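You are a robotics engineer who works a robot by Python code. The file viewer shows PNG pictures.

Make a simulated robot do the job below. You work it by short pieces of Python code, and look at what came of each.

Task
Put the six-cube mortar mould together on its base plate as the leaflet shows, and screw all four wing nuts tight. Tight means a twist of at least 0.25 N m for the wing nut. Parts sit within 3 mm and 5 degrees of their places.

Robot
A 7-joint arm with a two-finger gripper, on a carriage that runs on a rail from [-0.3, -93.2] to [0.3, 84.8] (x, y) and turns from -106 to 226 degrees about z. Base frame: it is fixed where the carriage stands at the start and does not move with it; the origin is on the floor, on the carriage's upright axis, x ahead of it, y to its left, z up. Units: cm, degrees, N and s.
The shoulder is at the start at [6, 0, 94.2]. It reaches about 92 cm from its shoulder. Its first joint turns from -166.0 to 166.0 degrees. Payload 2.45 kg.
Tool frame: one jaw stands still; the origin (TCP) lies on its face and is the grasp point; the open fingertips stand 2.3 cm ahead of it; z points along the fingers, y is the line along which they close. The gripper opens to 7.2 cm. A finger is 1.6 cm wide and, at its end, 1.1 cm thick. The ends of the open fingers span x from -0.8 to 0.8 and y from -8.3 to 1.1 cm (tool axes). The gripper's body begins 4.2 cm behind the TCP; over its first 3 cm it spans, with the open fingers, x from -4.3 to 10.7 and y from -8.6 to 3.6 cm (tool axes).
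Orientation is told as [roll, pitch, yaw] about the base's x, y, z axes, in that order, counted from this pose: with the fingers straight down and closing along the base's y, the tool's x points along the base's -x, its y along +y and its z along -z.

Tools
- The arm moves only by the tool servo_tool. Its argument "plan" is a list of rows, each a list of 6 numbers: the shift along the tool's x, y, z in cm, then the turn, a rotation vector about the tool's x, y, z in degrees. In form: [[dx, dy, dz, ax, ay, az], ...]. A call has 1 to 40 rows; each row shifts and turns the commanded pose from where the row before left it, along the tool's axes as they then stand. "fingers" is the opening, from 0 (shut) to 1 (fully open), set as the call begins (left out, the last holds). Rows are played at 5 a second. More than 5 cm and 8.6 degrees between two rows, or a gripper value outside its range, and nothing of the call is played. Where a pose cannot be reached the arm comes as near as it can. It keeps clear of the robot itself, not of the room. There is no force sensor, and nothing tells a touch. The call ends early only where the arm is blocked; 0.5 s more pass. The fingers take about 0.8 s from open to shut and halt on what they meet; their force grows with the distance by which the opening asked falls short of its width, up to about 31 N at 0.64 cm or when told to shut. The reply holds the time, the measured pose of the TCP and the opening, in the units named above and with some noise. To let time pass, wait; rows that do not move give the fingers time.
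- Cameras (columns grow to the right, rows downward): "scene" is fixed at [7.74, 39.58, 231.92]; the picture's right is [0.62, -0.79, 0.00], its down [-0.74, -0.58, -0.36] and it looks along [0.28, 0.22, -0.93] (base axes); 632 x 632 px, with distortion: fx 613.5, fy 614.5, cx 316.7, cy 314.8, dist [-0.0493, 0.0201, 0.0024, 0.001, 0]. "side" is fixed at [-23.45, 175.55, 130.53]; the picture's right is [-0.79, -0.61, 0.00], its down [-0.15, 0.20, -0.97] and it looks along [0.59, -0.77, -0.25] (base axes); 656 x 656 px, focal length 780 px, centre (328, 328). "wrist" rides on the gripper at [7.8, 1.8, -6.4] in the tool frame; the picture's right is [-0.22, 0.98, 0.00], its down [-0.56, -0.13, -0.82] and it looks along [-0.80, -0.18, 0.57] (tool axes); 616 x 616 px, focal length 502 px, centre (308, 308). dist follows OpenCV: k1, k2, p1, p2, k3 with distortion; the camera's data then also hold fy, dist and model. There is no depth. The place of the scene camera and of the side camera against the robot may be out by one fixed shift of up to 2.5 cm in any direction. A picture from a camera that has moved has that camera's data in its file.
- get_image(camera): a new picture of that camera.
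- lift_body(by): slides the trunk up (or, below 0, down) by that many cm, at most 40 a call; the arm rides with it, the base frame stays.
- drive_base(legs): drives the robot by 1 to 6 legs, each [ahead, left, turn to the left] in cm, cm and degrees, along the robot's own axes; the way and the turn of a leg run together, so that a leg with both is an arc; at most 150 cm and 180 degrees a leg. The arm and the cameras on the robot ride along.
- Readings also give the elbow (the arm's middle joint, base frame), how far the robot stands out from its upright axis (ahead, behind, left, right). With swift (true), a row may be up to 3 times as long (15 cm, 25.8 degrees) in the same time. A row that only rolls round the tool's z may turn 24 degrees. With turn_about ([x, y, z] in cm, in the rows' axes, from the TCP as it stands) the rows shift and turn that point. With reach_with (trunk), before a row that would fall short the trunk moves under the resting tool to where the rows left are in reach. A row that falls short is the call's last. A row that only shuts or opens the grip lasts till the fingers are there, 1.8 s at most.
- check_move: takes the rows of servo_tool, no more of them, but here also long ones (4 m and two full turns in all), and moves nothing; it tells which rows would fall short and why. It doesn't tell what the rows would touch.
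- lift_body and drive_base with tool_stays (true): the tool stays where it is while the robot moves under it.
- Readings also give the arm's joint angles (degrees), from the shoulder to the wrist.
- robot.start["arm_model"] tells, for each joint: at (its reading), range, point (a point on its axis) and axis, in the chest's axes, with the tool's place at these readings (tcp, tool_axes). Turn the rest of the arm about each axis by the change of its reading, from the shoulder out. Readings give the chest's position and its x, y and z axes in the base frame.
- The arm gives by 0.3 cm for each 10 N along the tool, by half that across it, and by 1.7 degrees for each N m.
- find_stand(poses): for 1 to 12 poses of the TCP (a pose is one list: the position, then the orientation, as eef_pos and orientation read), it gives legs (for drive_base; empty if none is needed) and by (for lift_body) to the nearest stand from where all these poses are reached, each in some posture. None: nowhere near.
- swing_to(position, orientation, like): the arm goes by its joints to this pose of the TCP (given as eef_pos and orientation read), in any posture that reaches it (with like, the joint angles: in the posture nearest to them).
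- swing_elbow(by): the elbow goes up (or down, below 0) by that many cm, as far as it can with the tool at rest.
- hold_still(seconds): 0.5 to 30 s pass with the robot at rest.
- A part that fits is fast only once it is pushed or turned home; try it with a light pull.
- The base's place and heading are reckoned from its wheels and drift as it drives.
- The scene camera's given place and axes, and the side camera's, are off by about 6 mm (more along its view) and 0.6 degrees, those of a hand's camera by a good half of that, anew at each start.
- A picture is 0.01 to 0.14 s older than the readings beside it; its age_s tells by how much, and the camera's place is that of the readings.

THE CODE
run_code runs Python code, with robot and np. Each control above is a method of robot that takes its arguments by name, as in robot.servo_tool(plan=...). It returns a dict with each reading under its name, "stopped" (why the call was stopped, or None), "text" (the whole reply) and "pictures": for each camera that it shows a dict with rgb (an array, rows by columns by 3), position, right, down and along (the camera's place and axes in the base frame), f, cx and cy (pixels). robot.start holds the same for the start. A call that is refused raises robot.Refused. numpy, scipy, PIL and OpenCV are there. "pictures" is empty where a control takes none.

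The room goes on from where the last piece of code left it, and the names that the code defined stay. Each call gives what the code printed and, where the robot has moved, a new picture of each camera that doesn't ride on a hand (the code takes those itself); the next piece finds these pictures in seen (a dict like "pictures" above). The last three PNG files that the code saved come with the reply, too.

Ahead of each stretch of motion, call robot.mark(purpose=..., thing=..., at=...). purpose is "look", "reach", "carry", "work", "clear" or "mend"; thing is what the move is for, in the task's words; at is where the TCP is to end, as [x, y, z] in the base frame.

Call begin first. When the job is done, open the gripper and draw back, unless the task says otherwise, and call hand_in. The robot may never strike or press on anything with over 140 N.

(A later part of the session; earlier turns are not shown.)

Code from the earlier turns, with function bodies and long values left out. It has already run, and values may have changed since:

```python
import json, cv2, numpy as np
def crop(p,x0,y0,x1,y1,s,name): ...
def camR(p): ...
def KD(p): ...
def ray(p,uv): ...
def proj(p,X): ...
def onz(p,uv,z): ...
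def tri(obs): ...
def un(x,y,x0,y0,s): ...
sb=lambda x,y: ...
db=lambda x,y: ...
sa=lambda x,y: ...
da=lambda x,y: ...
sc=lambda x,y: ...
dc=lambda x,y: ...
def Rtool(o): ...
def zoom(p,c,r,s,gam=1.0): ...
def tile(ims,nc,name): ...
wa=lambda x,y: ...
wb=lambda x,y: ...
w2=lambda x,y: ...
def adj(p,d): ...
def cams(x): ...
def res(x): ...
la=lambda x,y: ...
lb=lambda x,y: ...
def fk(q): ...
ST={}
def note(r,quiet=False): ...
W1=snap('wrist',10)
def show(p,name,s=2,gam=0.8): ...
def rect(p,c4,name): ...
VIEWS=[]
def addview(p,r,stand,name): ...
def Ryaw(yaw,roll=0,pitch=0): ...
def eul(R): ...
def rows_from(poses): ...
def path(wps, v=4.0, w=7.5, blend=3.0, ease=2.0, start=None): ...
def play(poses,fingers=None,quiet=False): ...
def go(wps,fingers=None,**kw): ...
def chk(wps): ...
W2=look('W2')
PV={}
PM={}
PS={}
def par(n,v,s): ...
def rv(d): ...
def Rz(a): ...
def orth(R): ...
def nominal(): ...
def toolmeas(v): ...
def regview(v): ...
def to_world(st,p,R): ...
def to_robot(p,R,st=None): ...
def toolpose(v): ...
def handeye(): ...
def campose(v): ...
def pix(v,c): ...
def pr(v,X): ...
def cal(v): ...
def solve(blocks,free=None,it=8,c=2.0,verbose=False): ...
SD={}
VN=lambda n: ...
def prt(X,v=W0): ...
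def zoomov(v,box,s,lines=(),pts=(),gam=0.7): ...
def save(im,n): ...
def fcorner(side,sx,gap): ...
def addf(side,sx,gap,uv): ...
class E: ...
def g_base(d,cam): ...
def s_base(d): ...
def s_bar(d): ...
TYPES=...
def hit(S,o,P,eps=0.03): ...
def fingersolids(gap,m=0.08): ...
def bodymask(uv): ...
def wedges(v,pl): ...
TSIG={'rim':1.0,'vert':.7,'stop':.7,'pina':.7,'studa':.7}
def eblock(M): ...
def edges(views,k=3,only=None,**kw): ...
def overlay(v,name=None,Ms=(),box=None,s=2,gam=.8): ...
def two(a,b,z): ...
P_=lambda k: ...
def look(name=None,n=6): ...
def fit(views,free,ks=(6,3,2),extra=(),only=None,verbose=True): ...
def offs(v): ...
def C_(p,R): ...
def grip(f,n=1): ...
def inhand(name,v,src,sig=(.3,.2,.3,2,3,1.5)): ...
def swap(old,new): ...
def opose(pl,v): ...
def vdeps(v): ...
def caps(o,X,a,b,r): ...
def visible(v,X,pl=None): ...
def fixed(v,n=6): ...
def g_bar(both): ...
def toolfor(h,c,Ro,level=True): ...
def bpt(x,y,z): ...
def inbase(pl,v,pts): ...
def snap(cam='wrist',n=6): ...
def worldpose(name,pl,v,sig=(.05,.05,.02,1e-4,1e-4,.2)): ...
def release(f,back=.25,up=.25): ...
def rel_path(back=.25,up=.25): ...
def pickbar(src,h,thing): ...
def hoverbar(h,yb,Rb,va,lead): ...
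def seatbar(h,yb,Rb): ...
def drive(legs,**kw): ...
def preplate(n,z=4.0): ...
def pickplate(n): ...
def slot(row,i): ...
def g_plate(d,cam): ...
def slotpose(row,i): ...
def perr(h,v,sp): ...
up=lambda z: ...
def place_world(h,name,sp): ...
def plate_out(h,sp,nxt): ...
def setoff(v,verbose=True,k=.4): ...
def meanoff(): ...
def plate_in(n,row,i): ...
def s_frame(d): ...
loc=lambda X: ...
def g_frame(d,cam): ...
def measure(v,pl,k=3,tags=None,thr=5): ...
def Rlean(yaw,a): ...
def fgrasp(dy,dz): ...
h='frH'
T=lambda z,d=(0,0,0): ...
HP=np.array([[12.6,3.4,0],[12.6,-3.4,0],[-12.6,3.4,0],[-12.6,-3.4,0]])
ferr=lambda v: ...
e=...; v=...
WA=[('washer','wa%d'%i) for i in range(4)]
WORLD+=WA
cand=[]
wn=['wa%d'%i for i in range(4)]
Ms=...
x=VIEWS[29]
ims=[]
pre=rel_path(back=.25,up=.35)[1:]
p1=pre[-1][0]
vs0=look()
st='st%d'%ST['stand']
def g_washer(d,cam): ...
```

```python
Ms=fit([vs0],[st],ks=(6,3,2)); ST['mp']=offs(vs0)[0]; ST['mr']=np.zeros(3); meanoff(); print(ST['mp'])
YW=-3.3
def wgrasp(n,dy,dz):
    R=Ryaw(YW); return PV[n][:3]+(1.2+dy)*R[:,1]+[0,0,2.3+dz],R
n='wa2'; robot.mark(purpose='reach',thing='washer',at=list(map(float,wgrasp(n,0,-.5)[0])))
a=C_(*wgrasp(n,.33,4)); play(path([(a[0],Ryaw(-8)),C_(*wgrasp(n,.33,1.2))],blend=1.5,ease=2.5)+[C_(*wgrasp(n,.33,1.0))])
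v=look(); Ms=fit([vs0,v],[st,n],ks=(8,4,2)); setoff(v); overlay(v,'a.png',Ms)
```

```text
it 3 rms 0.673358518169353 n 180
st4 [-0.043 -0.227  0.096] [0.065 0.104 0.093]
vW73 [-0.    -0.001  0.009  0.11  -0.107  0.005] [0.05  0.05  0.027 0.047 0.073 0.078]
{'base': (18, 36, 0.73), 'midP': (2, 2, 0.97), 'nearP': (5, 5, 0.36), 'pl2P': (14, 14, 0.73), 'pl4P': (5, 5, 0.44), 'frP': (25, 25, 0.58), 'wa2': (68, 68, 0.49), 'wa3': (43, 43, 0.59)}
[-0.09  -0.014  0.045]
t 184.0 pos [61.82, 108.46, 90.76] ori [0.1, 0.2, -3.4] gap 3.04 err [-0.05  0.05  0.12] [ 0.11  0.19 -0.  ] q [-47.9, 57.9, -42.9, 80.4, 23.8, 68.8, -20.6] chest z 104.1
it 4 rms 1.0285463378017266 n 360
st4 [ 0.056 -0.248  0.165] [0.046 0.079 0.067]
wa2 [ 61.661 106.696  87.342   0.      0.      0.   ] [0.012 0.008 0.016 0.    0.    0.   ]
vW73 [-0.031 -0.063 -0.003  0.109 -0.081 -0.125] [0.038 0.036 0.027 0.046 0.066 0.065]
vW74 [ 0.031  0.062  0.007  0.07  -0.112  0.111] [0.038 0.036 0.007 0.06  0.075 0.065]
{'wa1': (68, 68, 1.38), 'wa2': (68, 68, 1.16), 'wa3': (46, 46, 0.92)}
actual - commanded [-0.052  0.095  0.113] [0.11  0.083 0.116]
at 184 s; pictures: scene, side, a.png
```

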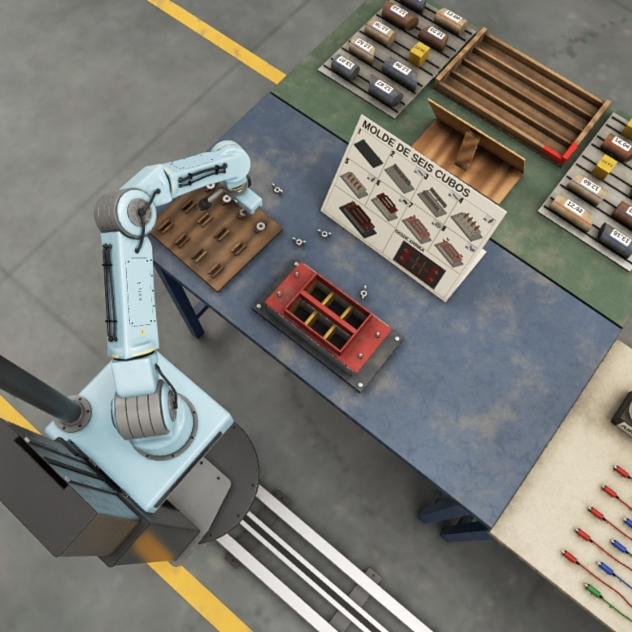

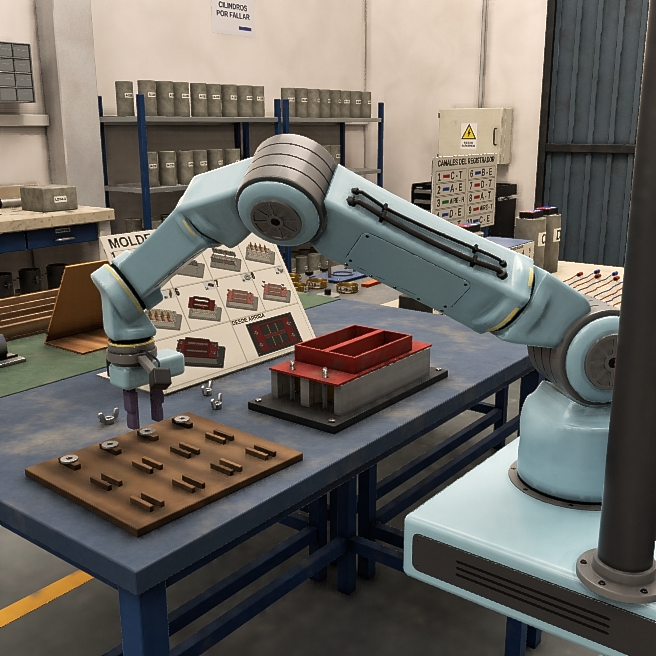

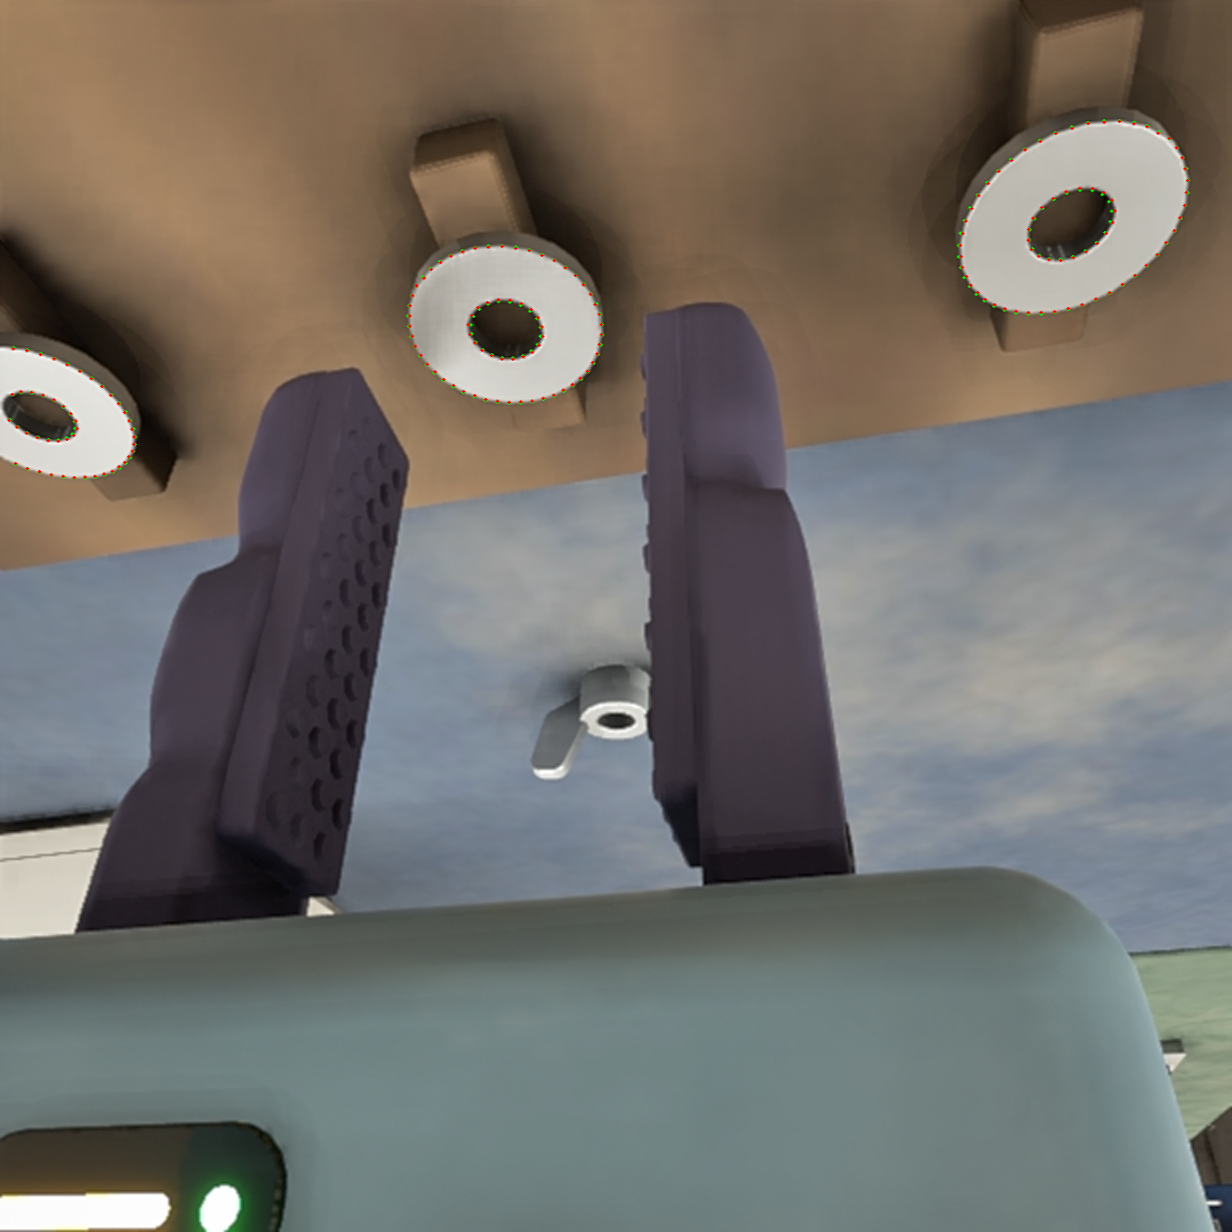

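```python
PS['dwash']=np.array([.05,.05,1e-4])
for k in (3,2):
    Ms=edges(cand+[vs0,v],k,only=['washer']); Mb=edges([vs0],k,only=['base','frame','plate','side','mid'])
    solve([eblock(M) if M['v'] in (vs0,v) and False else eblock(M)[:2]+((.4 if (M['v'] is v or M['v'] is vs0) else .03),) for M in Ms+Mb] if False else [eblock(M)[:2]+((.4 if (M['v'] is v or M['v'] is vs0) else .03),) for M in Ms+Mb],free=['dwash',st,'v'+vs0['name'],'v'+v['name']]+wn,it=4,verbose=True)
for x in ['dwash',st,'v'+vs0['name'],'v'+v['name']]+wn: print(x,PV[x],SD[x])
for x in wn: PM[x]=PV[x].copy()
setoff(v)
def pickwasher(n):
    play(path([C_(*wgrasp(n,.25,-.1)),C_(*wgrasp(n,.08,-.5))],v=.6,blend=.3,ease=1))
    v=look(); Ms=fit([v],[n],ks=(6,3,2),verbose=False); setoff(v)
    p,Rt=toolpose(v); c=Rt.T@(PV[n][:3]-p); print('washer in tool',c)
    if abs(c[0])>.25 or not 1.55<c[2]<2.0 or not -1.55<c[1]<-1.15: overlay(v,'a.png',Ms); raise Exception('off')
    grip(0); h=n+'H'; par(h,[c[0],-1.19,c[2],1e-3,1e-3,0],[.08,.03,.06,2,3,1e-4]); swap(n,('washer',h,True)); return h,v
h,vg=pickwasher(n)
STUD={'far-':(-12.6,-3.4),'near-':(-12.6,3.4),'far+':(12.6,-3.4),'near+':(12.6,3.4)}
def wtool(h,s,z,d=(0,0,0),yaw=None):
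    R=Ryaw(PV['base'][5]-90 if yaw is None else yaw); return bpt(*STUD[s],z)+d-R@PV[h][:3],R
s='far-'; robot.mark(purpose='carry',thing='washer',at=list(map(float,wtool(h,s,5.9)[0])))
p0=ST['p'].copy(); Rg=ST['R'].copy(); meanoff()
T=lambda z,d=(0,0,0):C_(*wtool(h,s,z,d))
play(path([(p0+[0,0,5],Rg),C_([58,92,99.8],Ryaw(-2)),T(11.6,(0,1,0)),T(8.6),T(8.0)],blend=1.5,ease=2.5)+[T(7.85),T(7.8)])
v=look(); Ms=fit([vs0,vg,v],[h,st],ks=(8,4,2)); setoff(v); overlay(v,'a.png',Ms)
werr=lambda h,s,v:inbase(('washer',h,True),v,[[0,0,0]])[0]-[*STUD[s],0]
print(werr(h,s,v))
```

```text
it 3 rms 1.0487351291996148 n 1764
it 3 rms 1.0475008542253619 n 1765
dwash [1.147 0.435 0.27 ] [0.002 0.003 0.   ]
st4 [ 0.032 -0.131  0.064] [0.048 0.09  0.079]
vW73 [-0.031 -0.067 -0.029  0.072 -0.016 -0.045] [0.038 0.036 0.028 0.047 0.069 0.068]
vW74 [ 0.032  0.066 -0.018  0.001 -0.017  0.025] [0.038 0.036 0.014 0.061 0.077 0.069]
wa0 [ 62.323 119.518  87.372   0.      0.      0.   ] [0.031 0.014 0.017 0.    0.    0.   ]
wa1 [ 61.968 113.109  87.383   0.      0.      0.   ] [0.021 0.011 0.014 0.    0.    0.   ]
wa2 [ 61.62  106.729  87.382   0.      0.      0.   ] [0.015 0.009 0.011 0.    0.    0.   ]
wa3 [ 61.254 100.366  87.409   0.      0.      0.   ] [0.017 0.017 0.014 0.    0.    0.   ]
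actual - commanded [-0.052  0.099  0.088] [0.041 0.177 0.029]
t 185.2 pos [61.79, 108.09, 89.14] ori [0.1, 0.2, -3.5] gap 3.04 err [0.03 0.05 0.02] [ 0.13  0.26 -0.12] q [-47.5, 58.8, -42.1, 81.5, 25.3, 66.5, -20.9] chest z 104.1
actual - commanded [-0.101  0.054  0.039] [ 0.03   0.269 -0.055]
washer in tool [-0.043 -1.301  1.782]
t 186.0 pos [61.79, 108.1, 89.15] ori [0.1, 0.1, -3.5] gap 2.15 err [0.03 0.06 0.03] [ 0.12  0.16 -0.12] q [-47.5, 58.8, -42.1, 81.5, 25.3, 66.5, -20.9] chest z 104.1
t 190.3 pos [54.47, 58.35, 95.96] ori [-0.1, -0.2, -0.4] gap 2.15 err [-0.03  0.05 -0.04] [-0.1  -0.2  -0.16] q [0.9, 45.3, -41.2, 94.8, 18.6, 62.8, -73.2] chest z 104.12
it 4 rms 0.6288919085804577 n 434
wa2H [-0.091 -1.091  1.849 -0.87  -0.219  0.   ] [0.035 0.013 0.039 0.588 0.479 0.   ]
st4 [ 0.007 -0.142  0.08 ] [0.031 0.056 0.048]
vW73 [-0.008 -0.068 -0.021  0.078 -0.038 -0.055] [0.035 0.03  0.026 0.046 0.066 0.052]
vW75 [-0.001  0.044  0.011 -0.01   0.005 -0.001] [0.034 0.03  0.005 0.046 0.073 0.055]
vW76 [ 0.009  0.023 -0.01   0.016  0.033  0.024] [0.039 0.03  0.012 0.066 0.07  0.066]
{'frP': (52, 61, 0.58), 'wa2H': (47, 48, 0.26)}
actual - commanded [-0.096  0.073 -0.037] [-0.118 -0.089 -0.084]
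[ 0.185 -0.026  7.653]
at 190 s; pictures: scene, side, a.png
```

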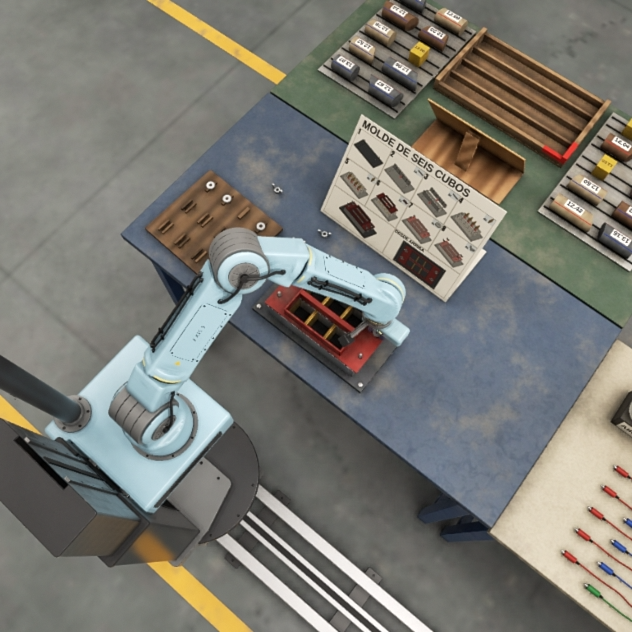

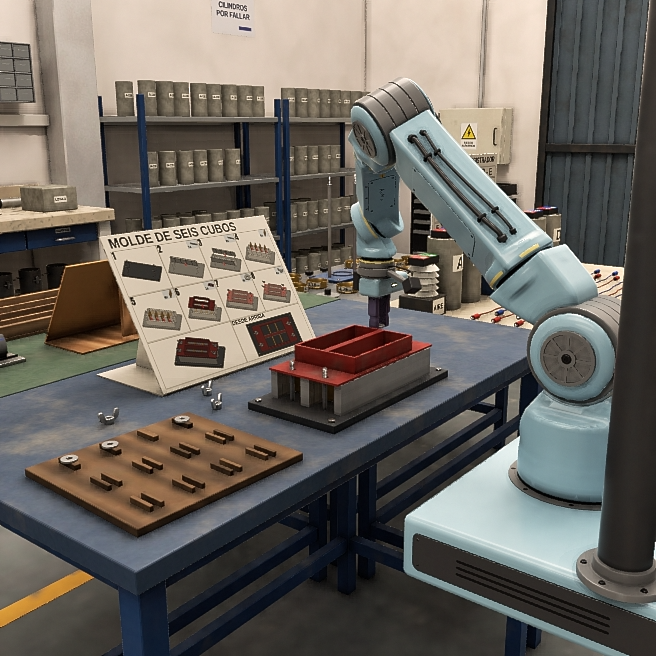

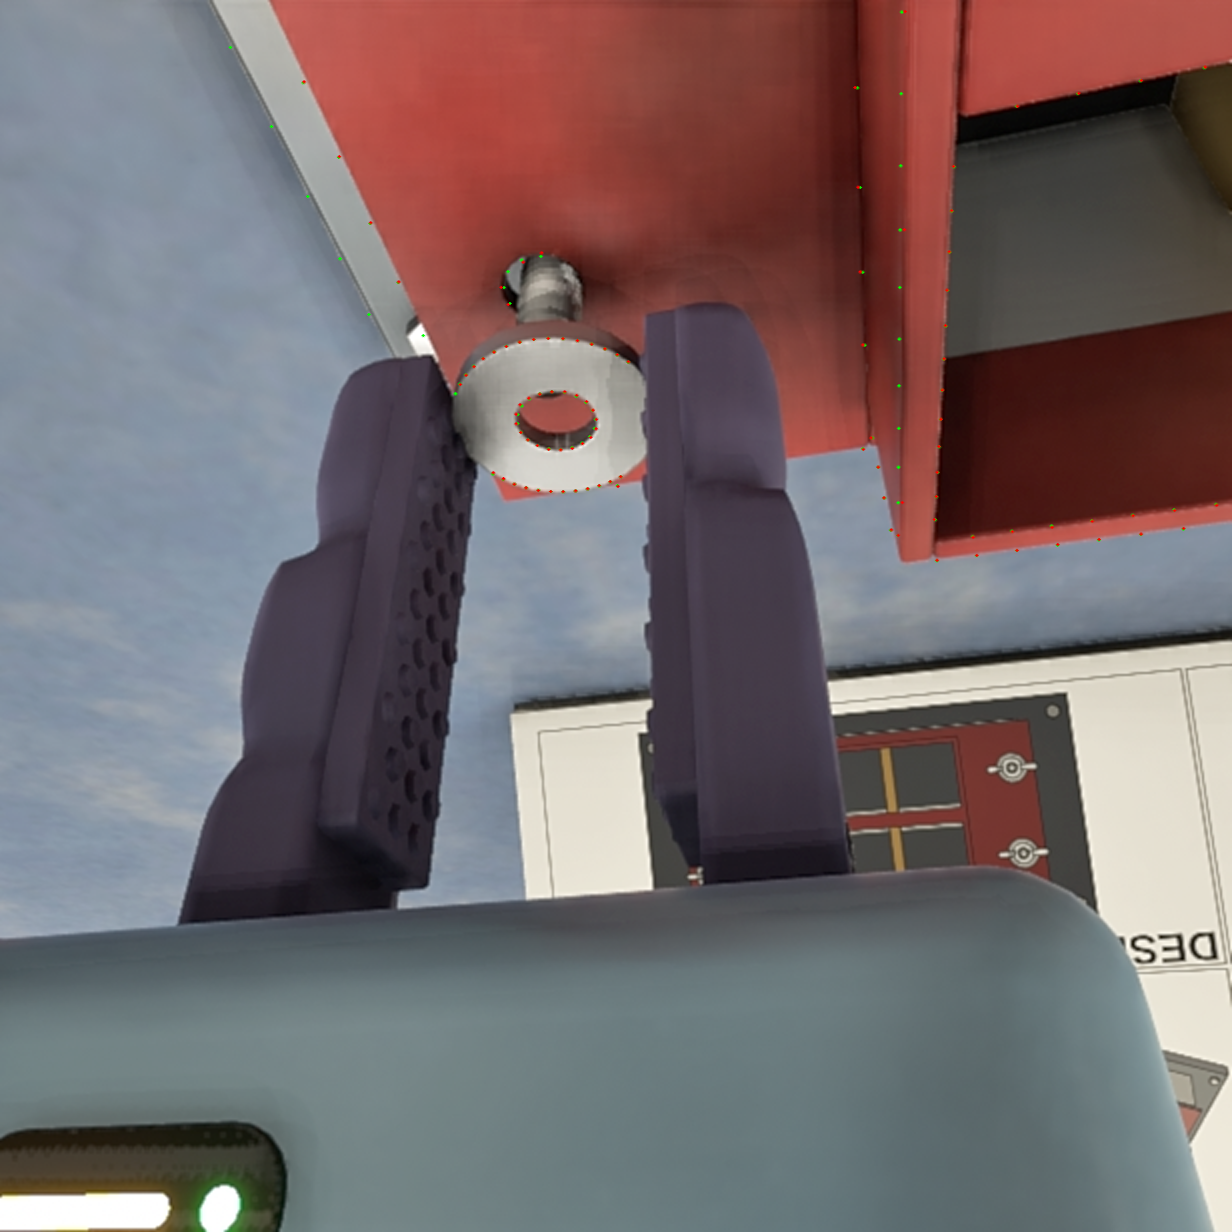

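```python
def g_base(d,cam):
    L,W,H,px,py,pr_,ph,sx,sy,sr,sh,st=d; e=E(); rt,rtop=PV['dthr']
    C=[(L,W),(-L,W),(-L,-W),(L,-W)]
    for i in range(4): e.line([*C[i],0],[*C[(i+1)%4],0],14,0,'rim')
    for a in (1,-1):
        for b in (1,0,-1): e.cyl([a*px,b*py],pr_,0.25,ph-.35,cam,3,'pin',[(0,-1)],-1)
        for b in (1,-1):
            e.cyl([a*sx,b*sy],sr,0.4,st-.4,cam,8,'stud',[(0,-1)],-1); e.circ([a*sx,b*sy,sh],rtop,14,0,'stop')
            e.cyl([a*sx,b*sy],rt,5.4,sh-.25,cam,12,'thr')
    return e.out()
def s_base(d):
    L,W,H,px,py,pr_,ph,sx,sy,sr,sh,st=d
    S=[('b',[-L,-W,-H],[L,W,0])]
    for a in (1,-1):
        S+=[('c',[a*px,b*py],pr_,0,ph) for b in (1,0,-1)]+[('c',[a*sx,b*sy],sr,0,sh-.1) for b in (1,-1)]
    return S
par('dthr',[.395,.3],[.02,.02]); TYPES['base']=(g_base,s_base,['dbase','dthr']); TSIG.update(thr=.5,stop=.5,rim=1.5)
cv_=[VIEWS[i] for i in (3,5,12,25,26,27,28,45,48,49,50,63,64,65)]
for k in (3,2):
    Ms=edges(cv_,k,only=['base']); solve([eblock(M) for M in Ms],free=['dthr'],it=3,verbose=True)
print(PV['dthr'])
PS['frP']=np.array([.08,.08,.03,1e-4,1e-4,.25])
Ms=fit([VIEWS[72],vs0,vg,v],[h,st,'frP'],ks=(4,3,2)); setoff(v); print(werr(h,s,v)); print(inbase(('frame','frP'),v,HP)+HP)
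overlay(v,'a.png',Ms,box=(190,100,350,260),s=7)
```

```text
it 1 rms 1.0516664959623419 n 986
it 1 rms 0.9822023720320641 n 970
[0.383 0.301]
it 4 rms 0.7735235408662574 n 658
wa2H [-0.091 -1.091  1.849 -0.87  -0.219  0.   ] [0.035 0.013 0.039 0.588 0.479 0.   ]
st4 [-0.01  -0.132  0.067] [0.034 0.065 0.055]
frP [ 51.048  69.544  91.512   0.      0.    -90.265] [0.029 0.021 0.017 0.    0.    0.103]
vW72 [ 0.013  0.061 -0.056 -0.053 -0.032  0.067] [0.01  0.009 0.011 0.064 0.05  0.051]
vW73 [-0.005 -0.056 -0.009  0.073 -0.05  -0.065] [0.035 0.031 0.025 0.045 0.065 0.054]
vW75 [ 0.01   0.048  0.011 -0.013  0.004  0.009] [0.035 0.03  0.005 0.046 0.073 0.058]
vW76 [-0.004  0.008 -0.007 -0.042 -0.02   0.053] [0.04  0.031 0.021 0.065 0.07  0.071]
{'base': (10, 11, 1.18), 'frP': (52, 61, 0.63), 'wa2H': (47, 48, 0.26)}
actual - commanded [-0.11   0.058 -0.034] [-0.176 -0.142 -0.055]
[0.166 0.008 7.658]
[[-0.094  0.122  5.051]
 [-0.083  0.122  5.051]
 [-0.094  0.081  5.051]
 [-0.083  0.081  5.051]]
at 190 s; pictures: a.png
```

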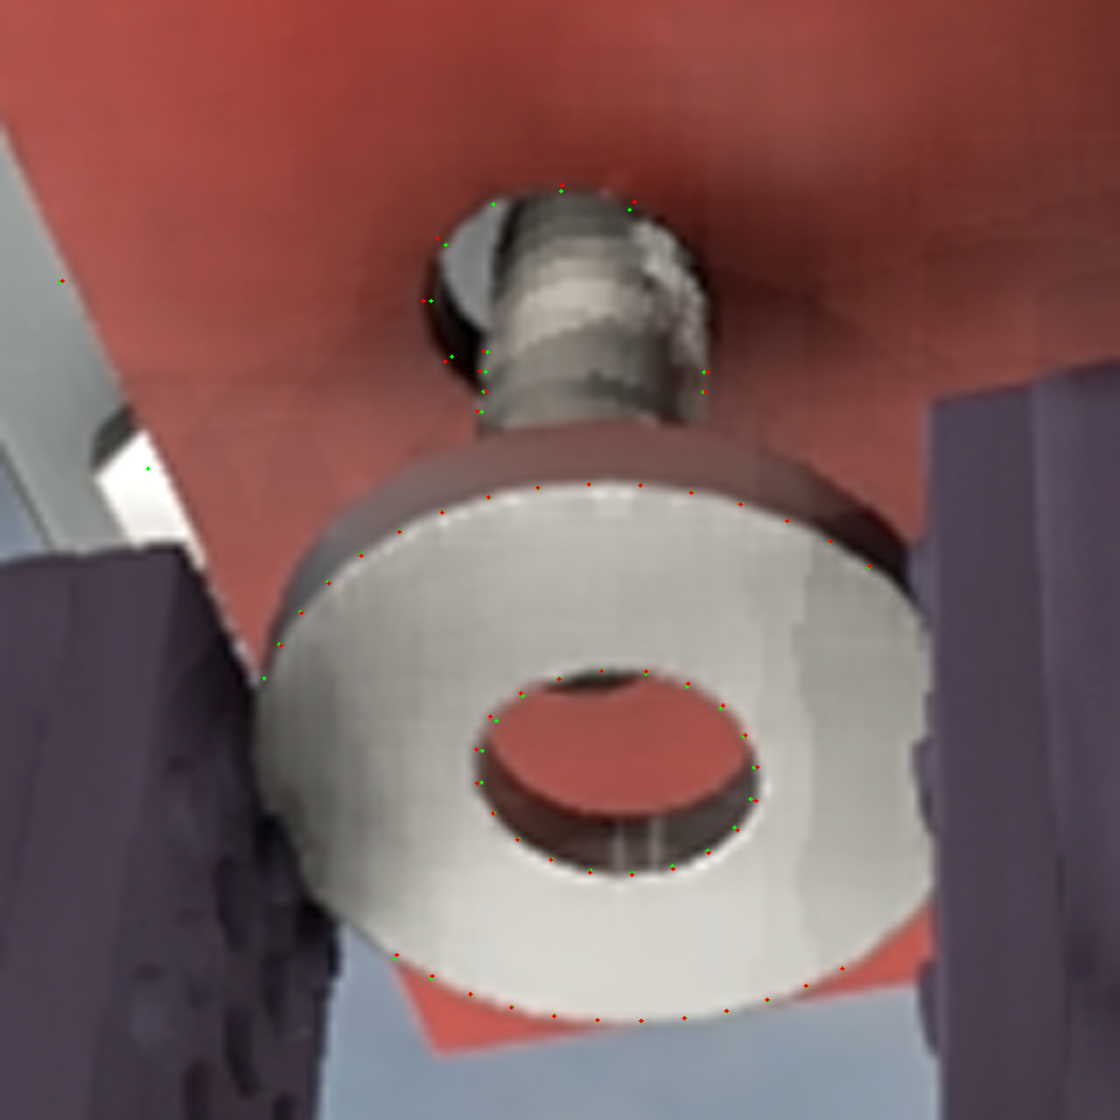

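```python
PM['frP']=PV['frP'].copy(); PS['frP']=np.array([.02,.02,.02,1e-4,1e-4,.08])
go([T(7.33)],v=.4,ease=1)
v=look(); Ms=fit([v],[],ks=(4,3,2)); setoff(v,k=.7); print(werr(h,s,v))
overlay(v,'a.png',Ms,box=(190,100,350,260),s=7)
```

```text
t 191.0 pos [54.46, 58.15, 95.63] ori [0.0, -0.2, -0.4] gap 2.15 err [-0.04 -0.02  0.  ] [-0.07 -0.26 -0.18] q [1.3, 45.6, -41.0, 94.9, 19.0, 62.4, -73.3] chest z 104.12
it 4 rms 1.437804229186222 n 105
vW77 [-0.035  0.063 -0.083 -0.004 -0.004  0.062] [0.012 0.005 0.011 0.062 0.068 0.062]
{'base': (5, 5, 1.21), 'frP': (52, 60, 0.97), 'wa2H': (48, 48, 0.43)}
actual - commanded [-0.156 -0.012 -0.05 ] [-0.087 -0.231 -0.114]
[-0.028  0.053  7.268]
at 191 s; pictures: scene, side, a.png
```

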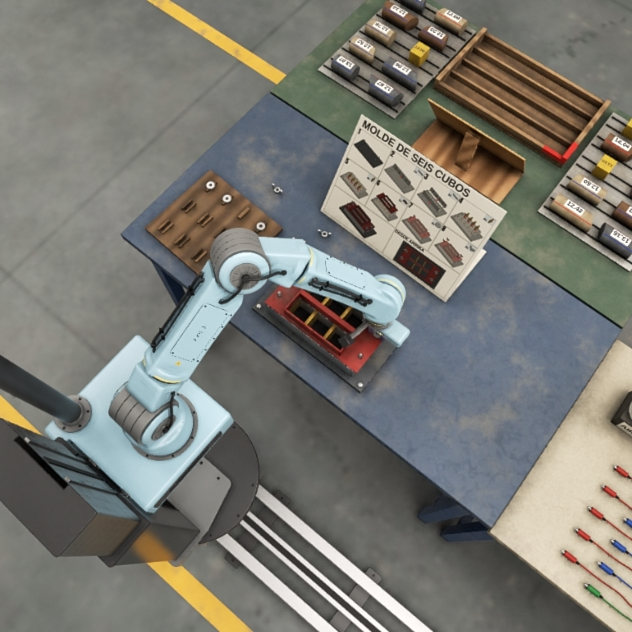

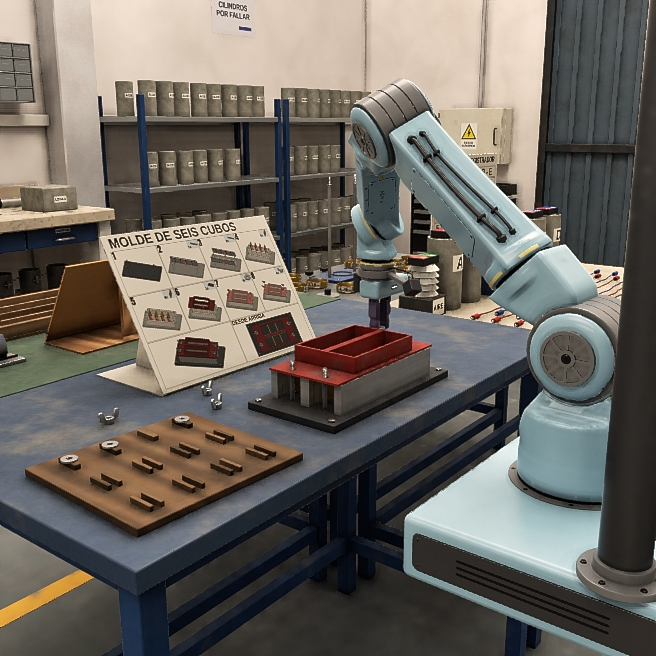

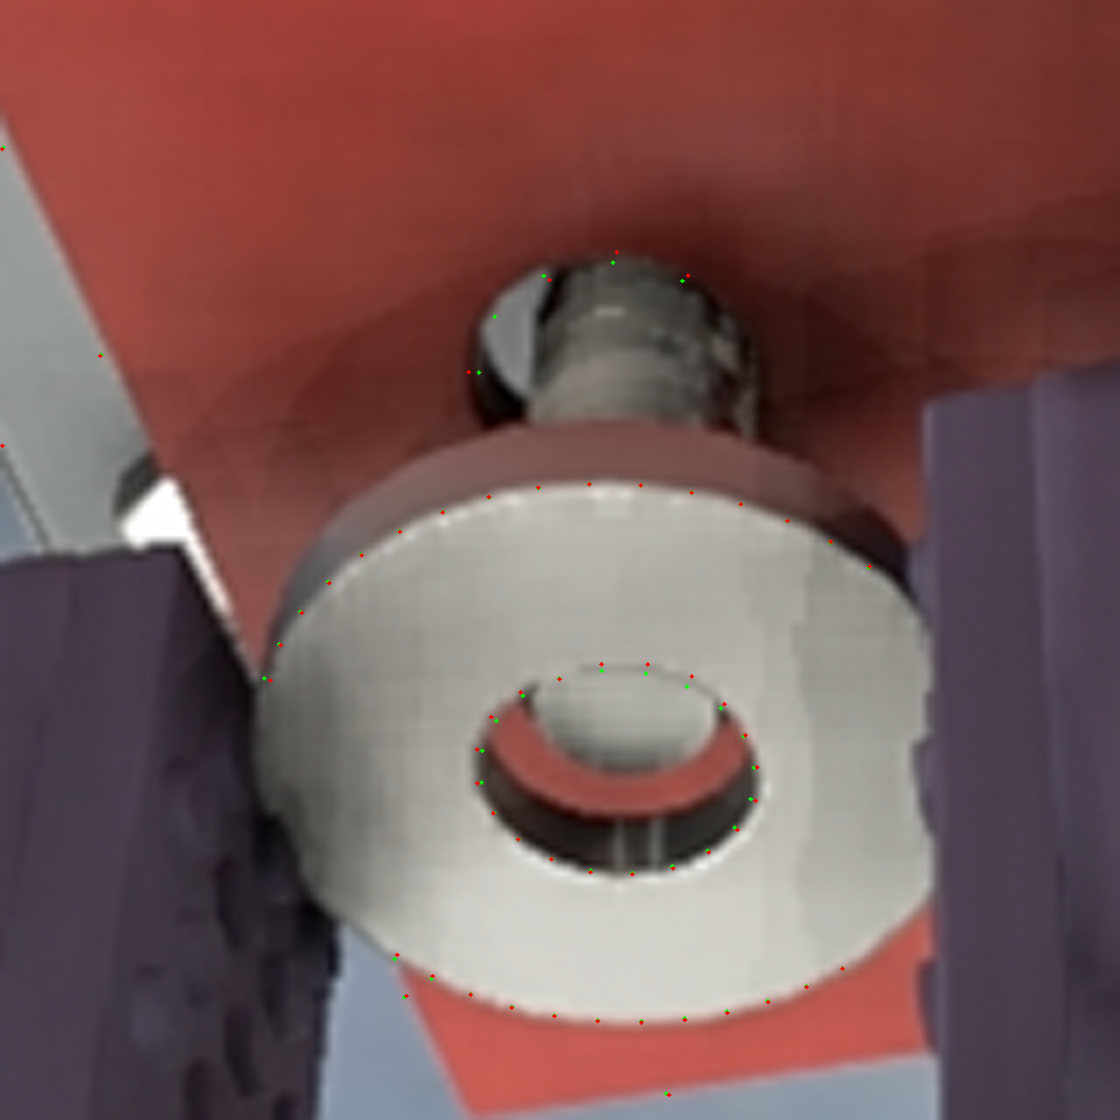

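```python
setoff(v,k=.85)
go([T(6.9),T(5.98)],v=.4,ease=1,blend=0)
v=look(); Ms=fit([v],[h],ks=(5,3,2)); print(werr(h,s,v),offs(v)[0])
overlay(v,'a.png',Ms,box=(190,100,350,260),s=7)
```

```text
actual - commanded [-0.156 -0.012 -0.05 ] [-0.087 -0.231 -0.114]
t 192.3 pos [54.45, 58.2, 94.37] ori [0.1, 0.2, -0.2] gap 2.15 err [-0.1   0.01  0.04] [ 0.03  0.   -0.06] q [1.8, 46.7, -40.1, 95.1, 20.1, 61.0, -73.4] chest z 104.11
it 4 rms 1.423618113816737 n 100
wa2H [-0.069 -1.093  1.823 -1.239 -8.937  0.   ] [0.034 0.013 0.039 0.771 0.685 0.   ]
vW78 [ 0.044  0.079 -0.11  -0.014 -0.047  0.138] [0.009 0.004 0.008 0.059 0.063 0.057]
{'base': (28, 29, 0.87), 'frP': (46, 55, 1.1), 'wa2H': (26, 26, 0.24)}
[ 0.022 -0.017  5.986] [-0.107  0.009 -0.054]
at 192 s; pictures: scene, side, a.png
```

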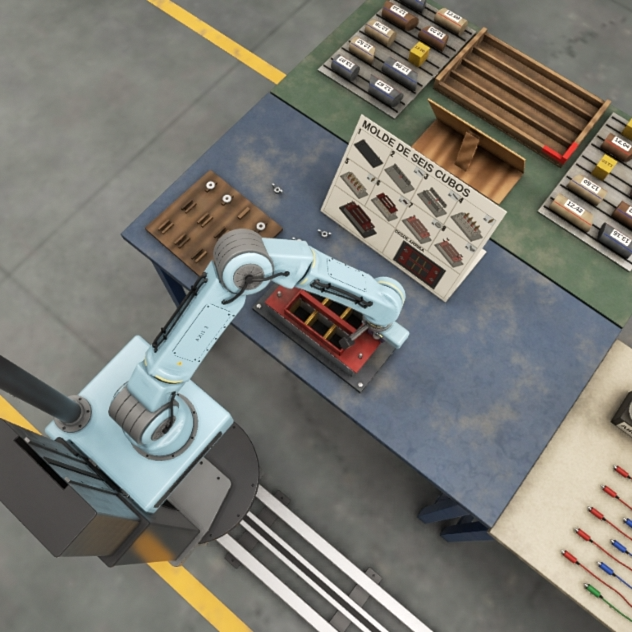

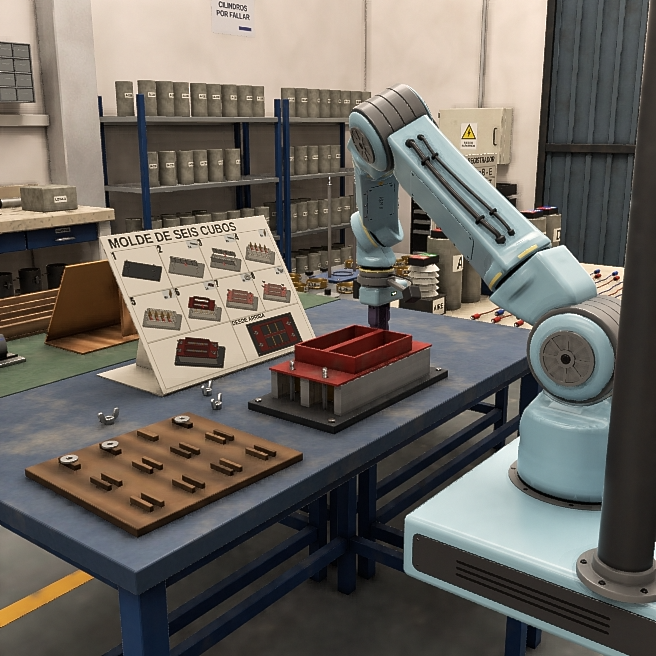

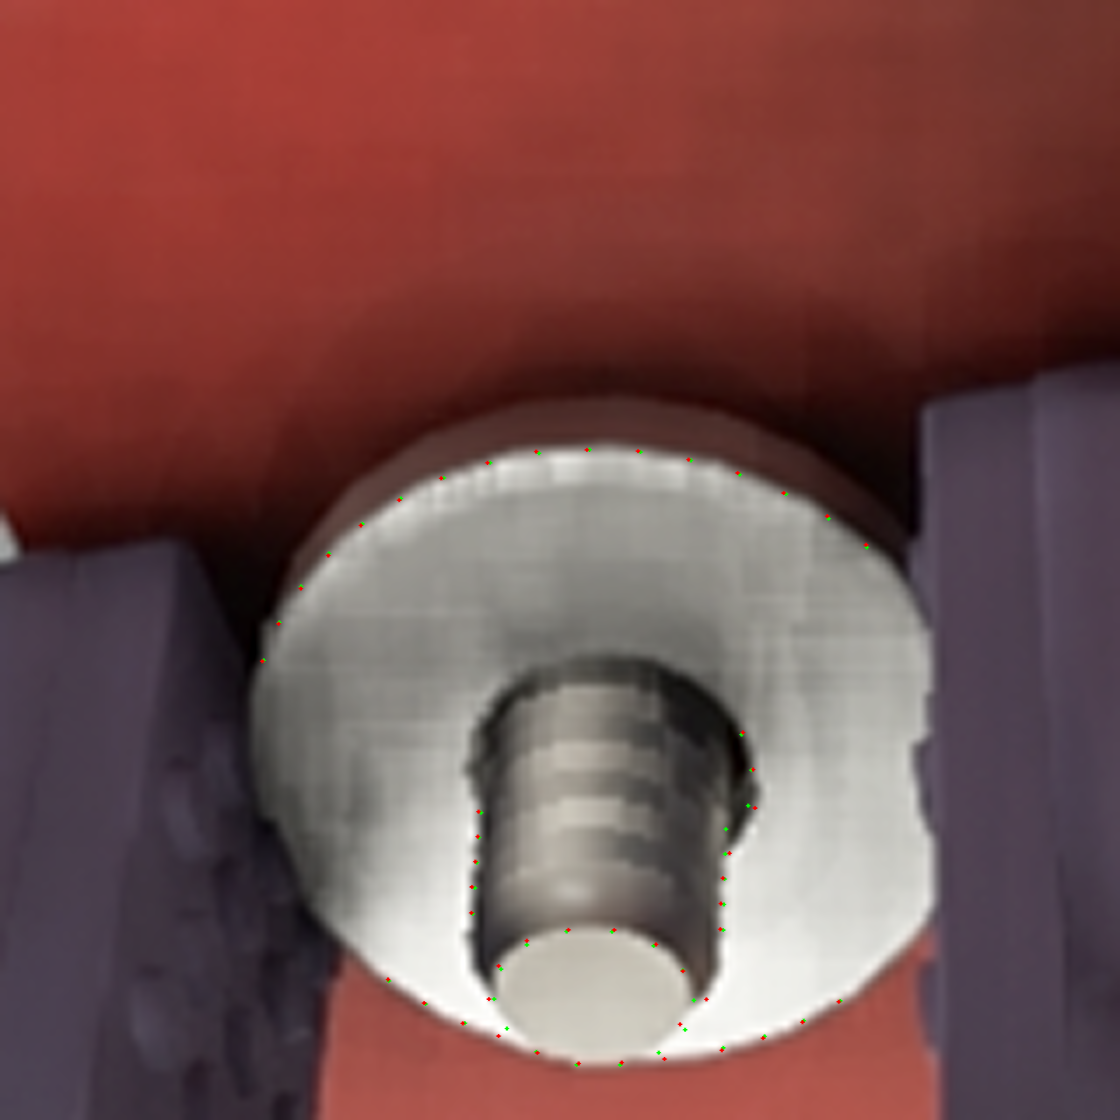

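```python
def washer_out(h,s):
    robot.mark(purpose='clear',thing='washer',at=list(map(float,ST['p']+[0,.2,5])))
    R=ST['R']; play([(ST['p'],R),(ST['p']+.22*R[:,1],R)],fingers=0.43,quiet=True)
    n=h[:-1]+'P'; par(n,[*bpt(*STUD[s],5.6),1e-3,1e-3,0],[.08,.08,.3,4,4,1e-4]); swap(h,('washer',n))
    v=look(); Ms=fit([v],[n],ks=(8,4,2),verbose=False); print('released',s,inbase(('washer',n),v,[[0,0,0]])[0]-[*STUD[s],0],PV[n][3:5]); return v,Ms
def washer_reach(n):
    robot.mark(purpose='reach',thing='washer',at=list(map(float,wgrasp(n,0,-.5)[0]))); meanoff(); p1=ST['p'].copy()
    a=C_(*wgrasp(n,.33,4)); hi=99.0
    play(path([([p1[0],p1[1],hi],ST['R']),C_([58,91,hi],Ryaw(-2)),(a[0]+[0,-1,0],a[1]),C_(*wgrasp(n,.33,1.2))],blend=1.8,ease=2.5)+[C_(*wgrasp(n,.33,1.0))])
    v=look(); Ms=fit([v],[n],ks=(8,4,2),verbose=False); setoff(v)
    M=[M for M in Ms if M['pl'][1]==n]; print(n,PV[n]-PM[n],len(M[0]['idx']),M[0]['nvis'],np.median(np.abs(eblock(M[0])[1]())))
    if np.abs(PV[n]-PM[n])[:3].max()>.25 or len(M[0]['idx'])<.7*M[0]['nvis']: overlay(v,'a.png',Ms); raise Exception('washer not where expected')
v,Ms=washer_out(h,s); overlay(v,'a.png',Ms,box=(150,60,400,310),s=4)
washer_reach('wa0')
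```

```text
released far- [-0.024 -0.004  5.644] [-0.303  0.172]
t 198.2 pos [62.3, 121.09, 90.65] ori [0.1, -0.2, -3.5] gap 3.04 err [-0.25 -0.03  0.02] [ 0.09 -0.21 -0.13] q [-52.3, 66.3, -43.7, 59.5, 19.8, 80.8, -8.0] chest z 104.06
actual - commanded [-0.234 -0.05  -0.018] [ 0.06  -0.211 -0.025]
wa0 [-0.006 -0.012  0.001  0.     0.     0.   ] 68 68 0.28196748166049795
at 198 s; pictures: scene, side, a.png
```

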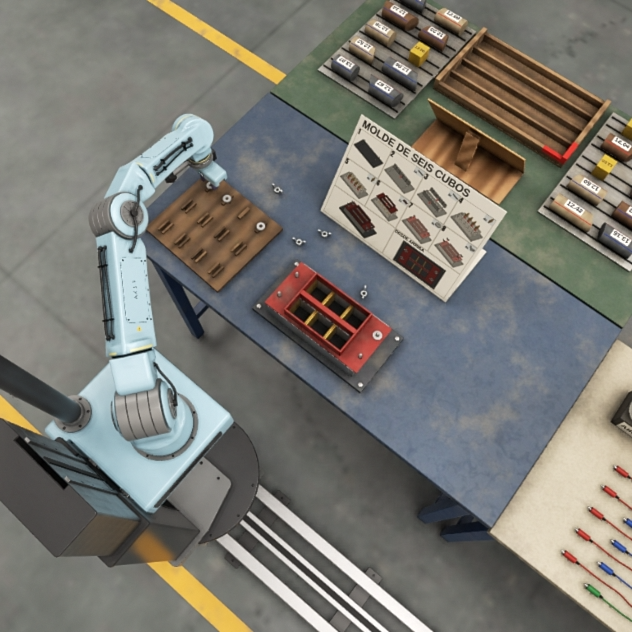

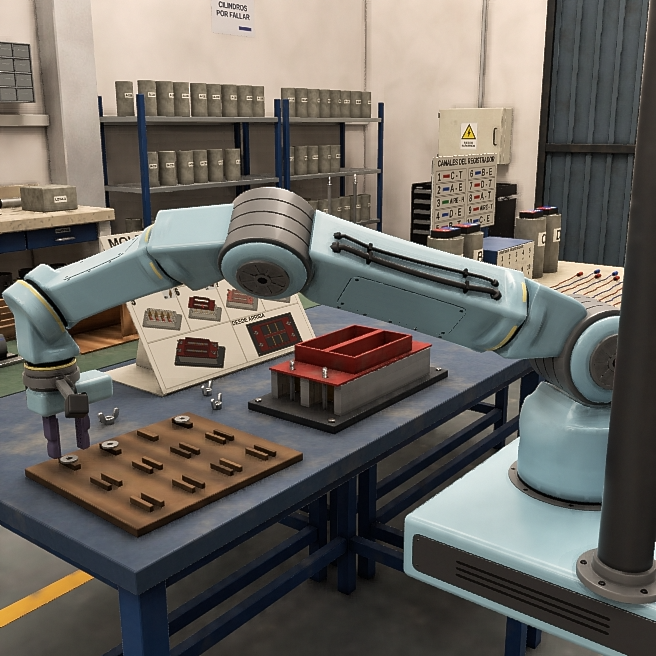

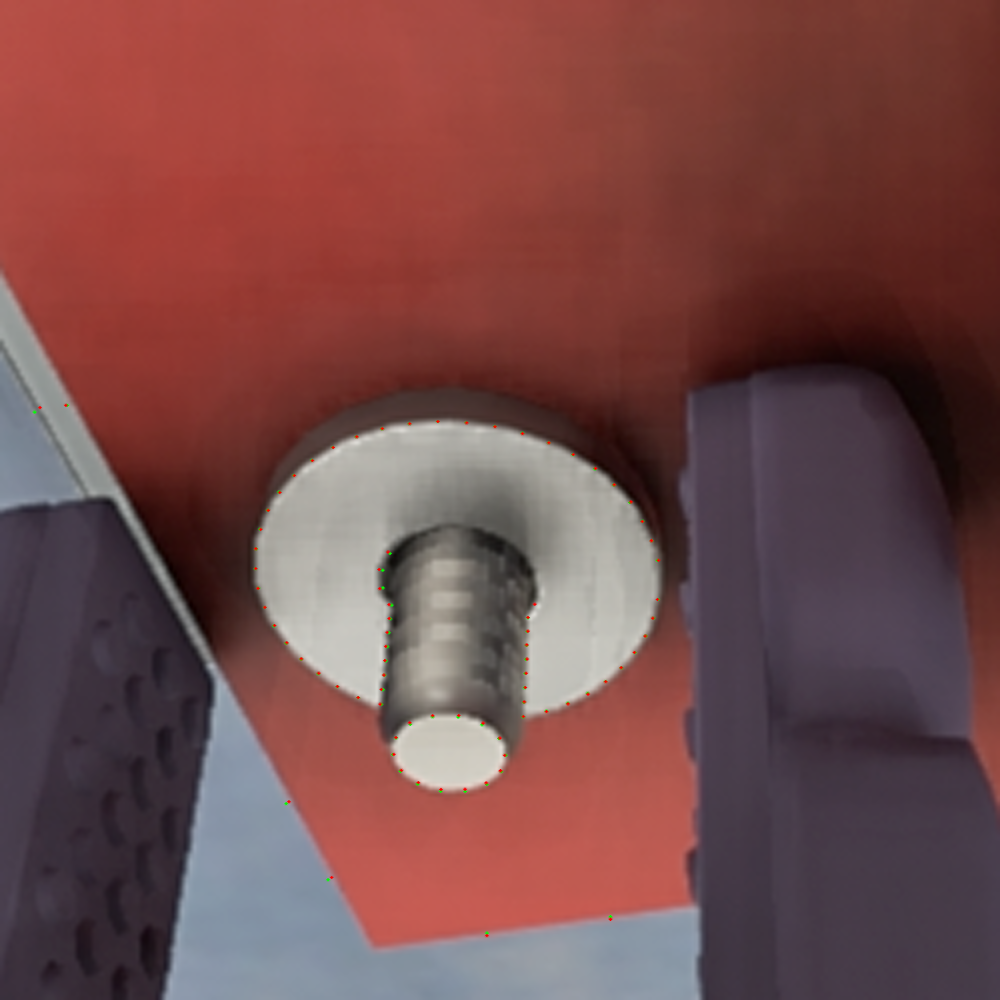

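```python
def wgrasp(n,dy,dz):
    R=Ryaw(YW); return PV[n][:3]+(1.13+dy)*R[:,1]+[0,0,2.3+dz],R
def washer_in(n,s):
    play(path([C_(*wgrasp(n,.25,-.1)),C_(*wgrasp(n,.08,-.52))],v=.6,blend=.3,ease=1))
    v=look(); Ms=fit([v],[n],ks=(6,3,2),verbose=False); setoff(v,False)
    p,Rt=toolpose(v); c=Rt.T@(PV[n][:3]-p); print('washer in tool',c)
    if abs(c[0])>.25 or not 1.55<c[2]<2.0 or not -1.5<c[1]<-1.05: overlay(v,'a.png',Ms); raise Exception('off')
    grip(0); h=n+'H'; par(h,[c[0],-1.095,c[2],1e-3,1e-3,0],[.08,.02,.04,2,4,1e-4]); swap(n,('washer',h,True))
    robot.mark(purpose='carry',thing='washer',at=list(map(float,wtool(h,s,5.95)[0])))
    p0=ST['p'].copy(); Rg=ST['R'].copy(); meanoff()
    T=lambda z,d=(0,0,0):C_(*wtool(h,s,z,d))
    m=T(11.4)[0]; mid=np.array([.5*(m[0]+p0[0]),min(92,p0[1]-5),99.0])
    play(path([(p0+[0,0,5],Rg),(mid,Ryaw(-2)),T(11.4,(0,.5,0)),T(8.5),T(7.9)],blend=1.5,ease=2.5)+[T(7.7),T(7.65)])
    v=look(); Ms=fit([v],[h],ks=(8,4,2),verbose=False); setoff(v); e=werr(h,s,v); print('hover',PV[h],e)
    for tr in range(3):
        if np.abs(e[:2]).max()<.065: break
        go([T(7.38)],v=.4,ease=1)
        v=look(); Ms=fit([v],[],ks=(4,3,2),verbose=False); setoff(v,k=.8); e=werr(h,s,v); print('hover',e)
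    vh=v; go([T(6.9),T(6.0)],v=.4,ease=1,blend=0)
    v=look(); Ms=fit([v],[h],ks=(5,3,2),verbose=False); e=werr(h,s,v); print('down',PV[h],e,offs(v)[0])
    im=[overlay(vh,None,box=(190,100,350,260),s=4),overlay(v,None,Ms,box=(190,100,350,260),s=4)]
    if e[2]>6.25 or np.abs(e[:2]).max()>.12: tile(im,2,'a.png'); raise Exception('not on stud')
    return h,im
s='near-'; h,im=washer_in('wa0',s); tile(im,2,'a.png')
```

```text
t 199.3 pos [62.58, 120.82, 89.1] ori [0.1, -0.2, -3.5] gap 3.04 err [-0.01  0.02 -0.03] [ 0.11 -0.29 -0.14] q [-52.0, 67.3, -43.1, 59.9, 20.8, 79.1, -7.9] chest z 104.06
washer in tool [ 0.035 -1.29   1.756]
t 200.1 pos [62.59, 120.81, 89.1] ori [0.1, -0.2, -3.5] gap 2.17 err [ 0.    0.01 -0.03] [ 0.11 -0.29 -0.14] q [-52.0, 67.3, -43.1, 59.9, 20.8, 79.1, -7.9] chest z 104.06
t 205.0 pos [47.55, 58.24, 95.69] ori [0.0, 0.0, -0.1] gap 2.17 err [-0.27  0.01 -0.13] [0.   0.   0.14] q [1.3, 39.5, -42.3, 107.9, 21.5, 54.5, -77.9] chest z 104.14
actual - commanded [-0.272 -0.036 -0.102] [-0.195  0.019 -0.015]
hover [ 0.023 -1.086  1.758  1.112  0.101  0.   ] [-0.02   0.171  7.505]
t 205.7 pos [47.7, 58.13, 95.44] ori [0.0, 0.0, -0.1] gap 2.17 err [-0.18 -0.1  -0.17] [-0.08  0.01  0.13] q [1.3, 39.7, -42.1, 107.9, 21.8, 54.2, -77.8] chest z 104.14
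actual - commanded [-0.216  0.011 -0.128] [-0.186 -0.046  0.108]
hover [0.03  0.049 7.268]
t 207.1 pos [47.78, 58.18, 94.31] ori [-0.4, -0.1, -0.3] gap 2.17 err [-0.13 -0.02 -0.  ] [-0.55 -0.13  0.03] q [1.8, 40.7, -41.2, 108.3, 23.4, 52.3, -78.0] chest z 104.14
down [ 0.023 -1.084  1.762  1.488  0.304  0.   ] [ 0.053 -0.045  6.069] [-0.15   0.068 -0.028]
at 207 s; pictures: scene, side, a.png
```

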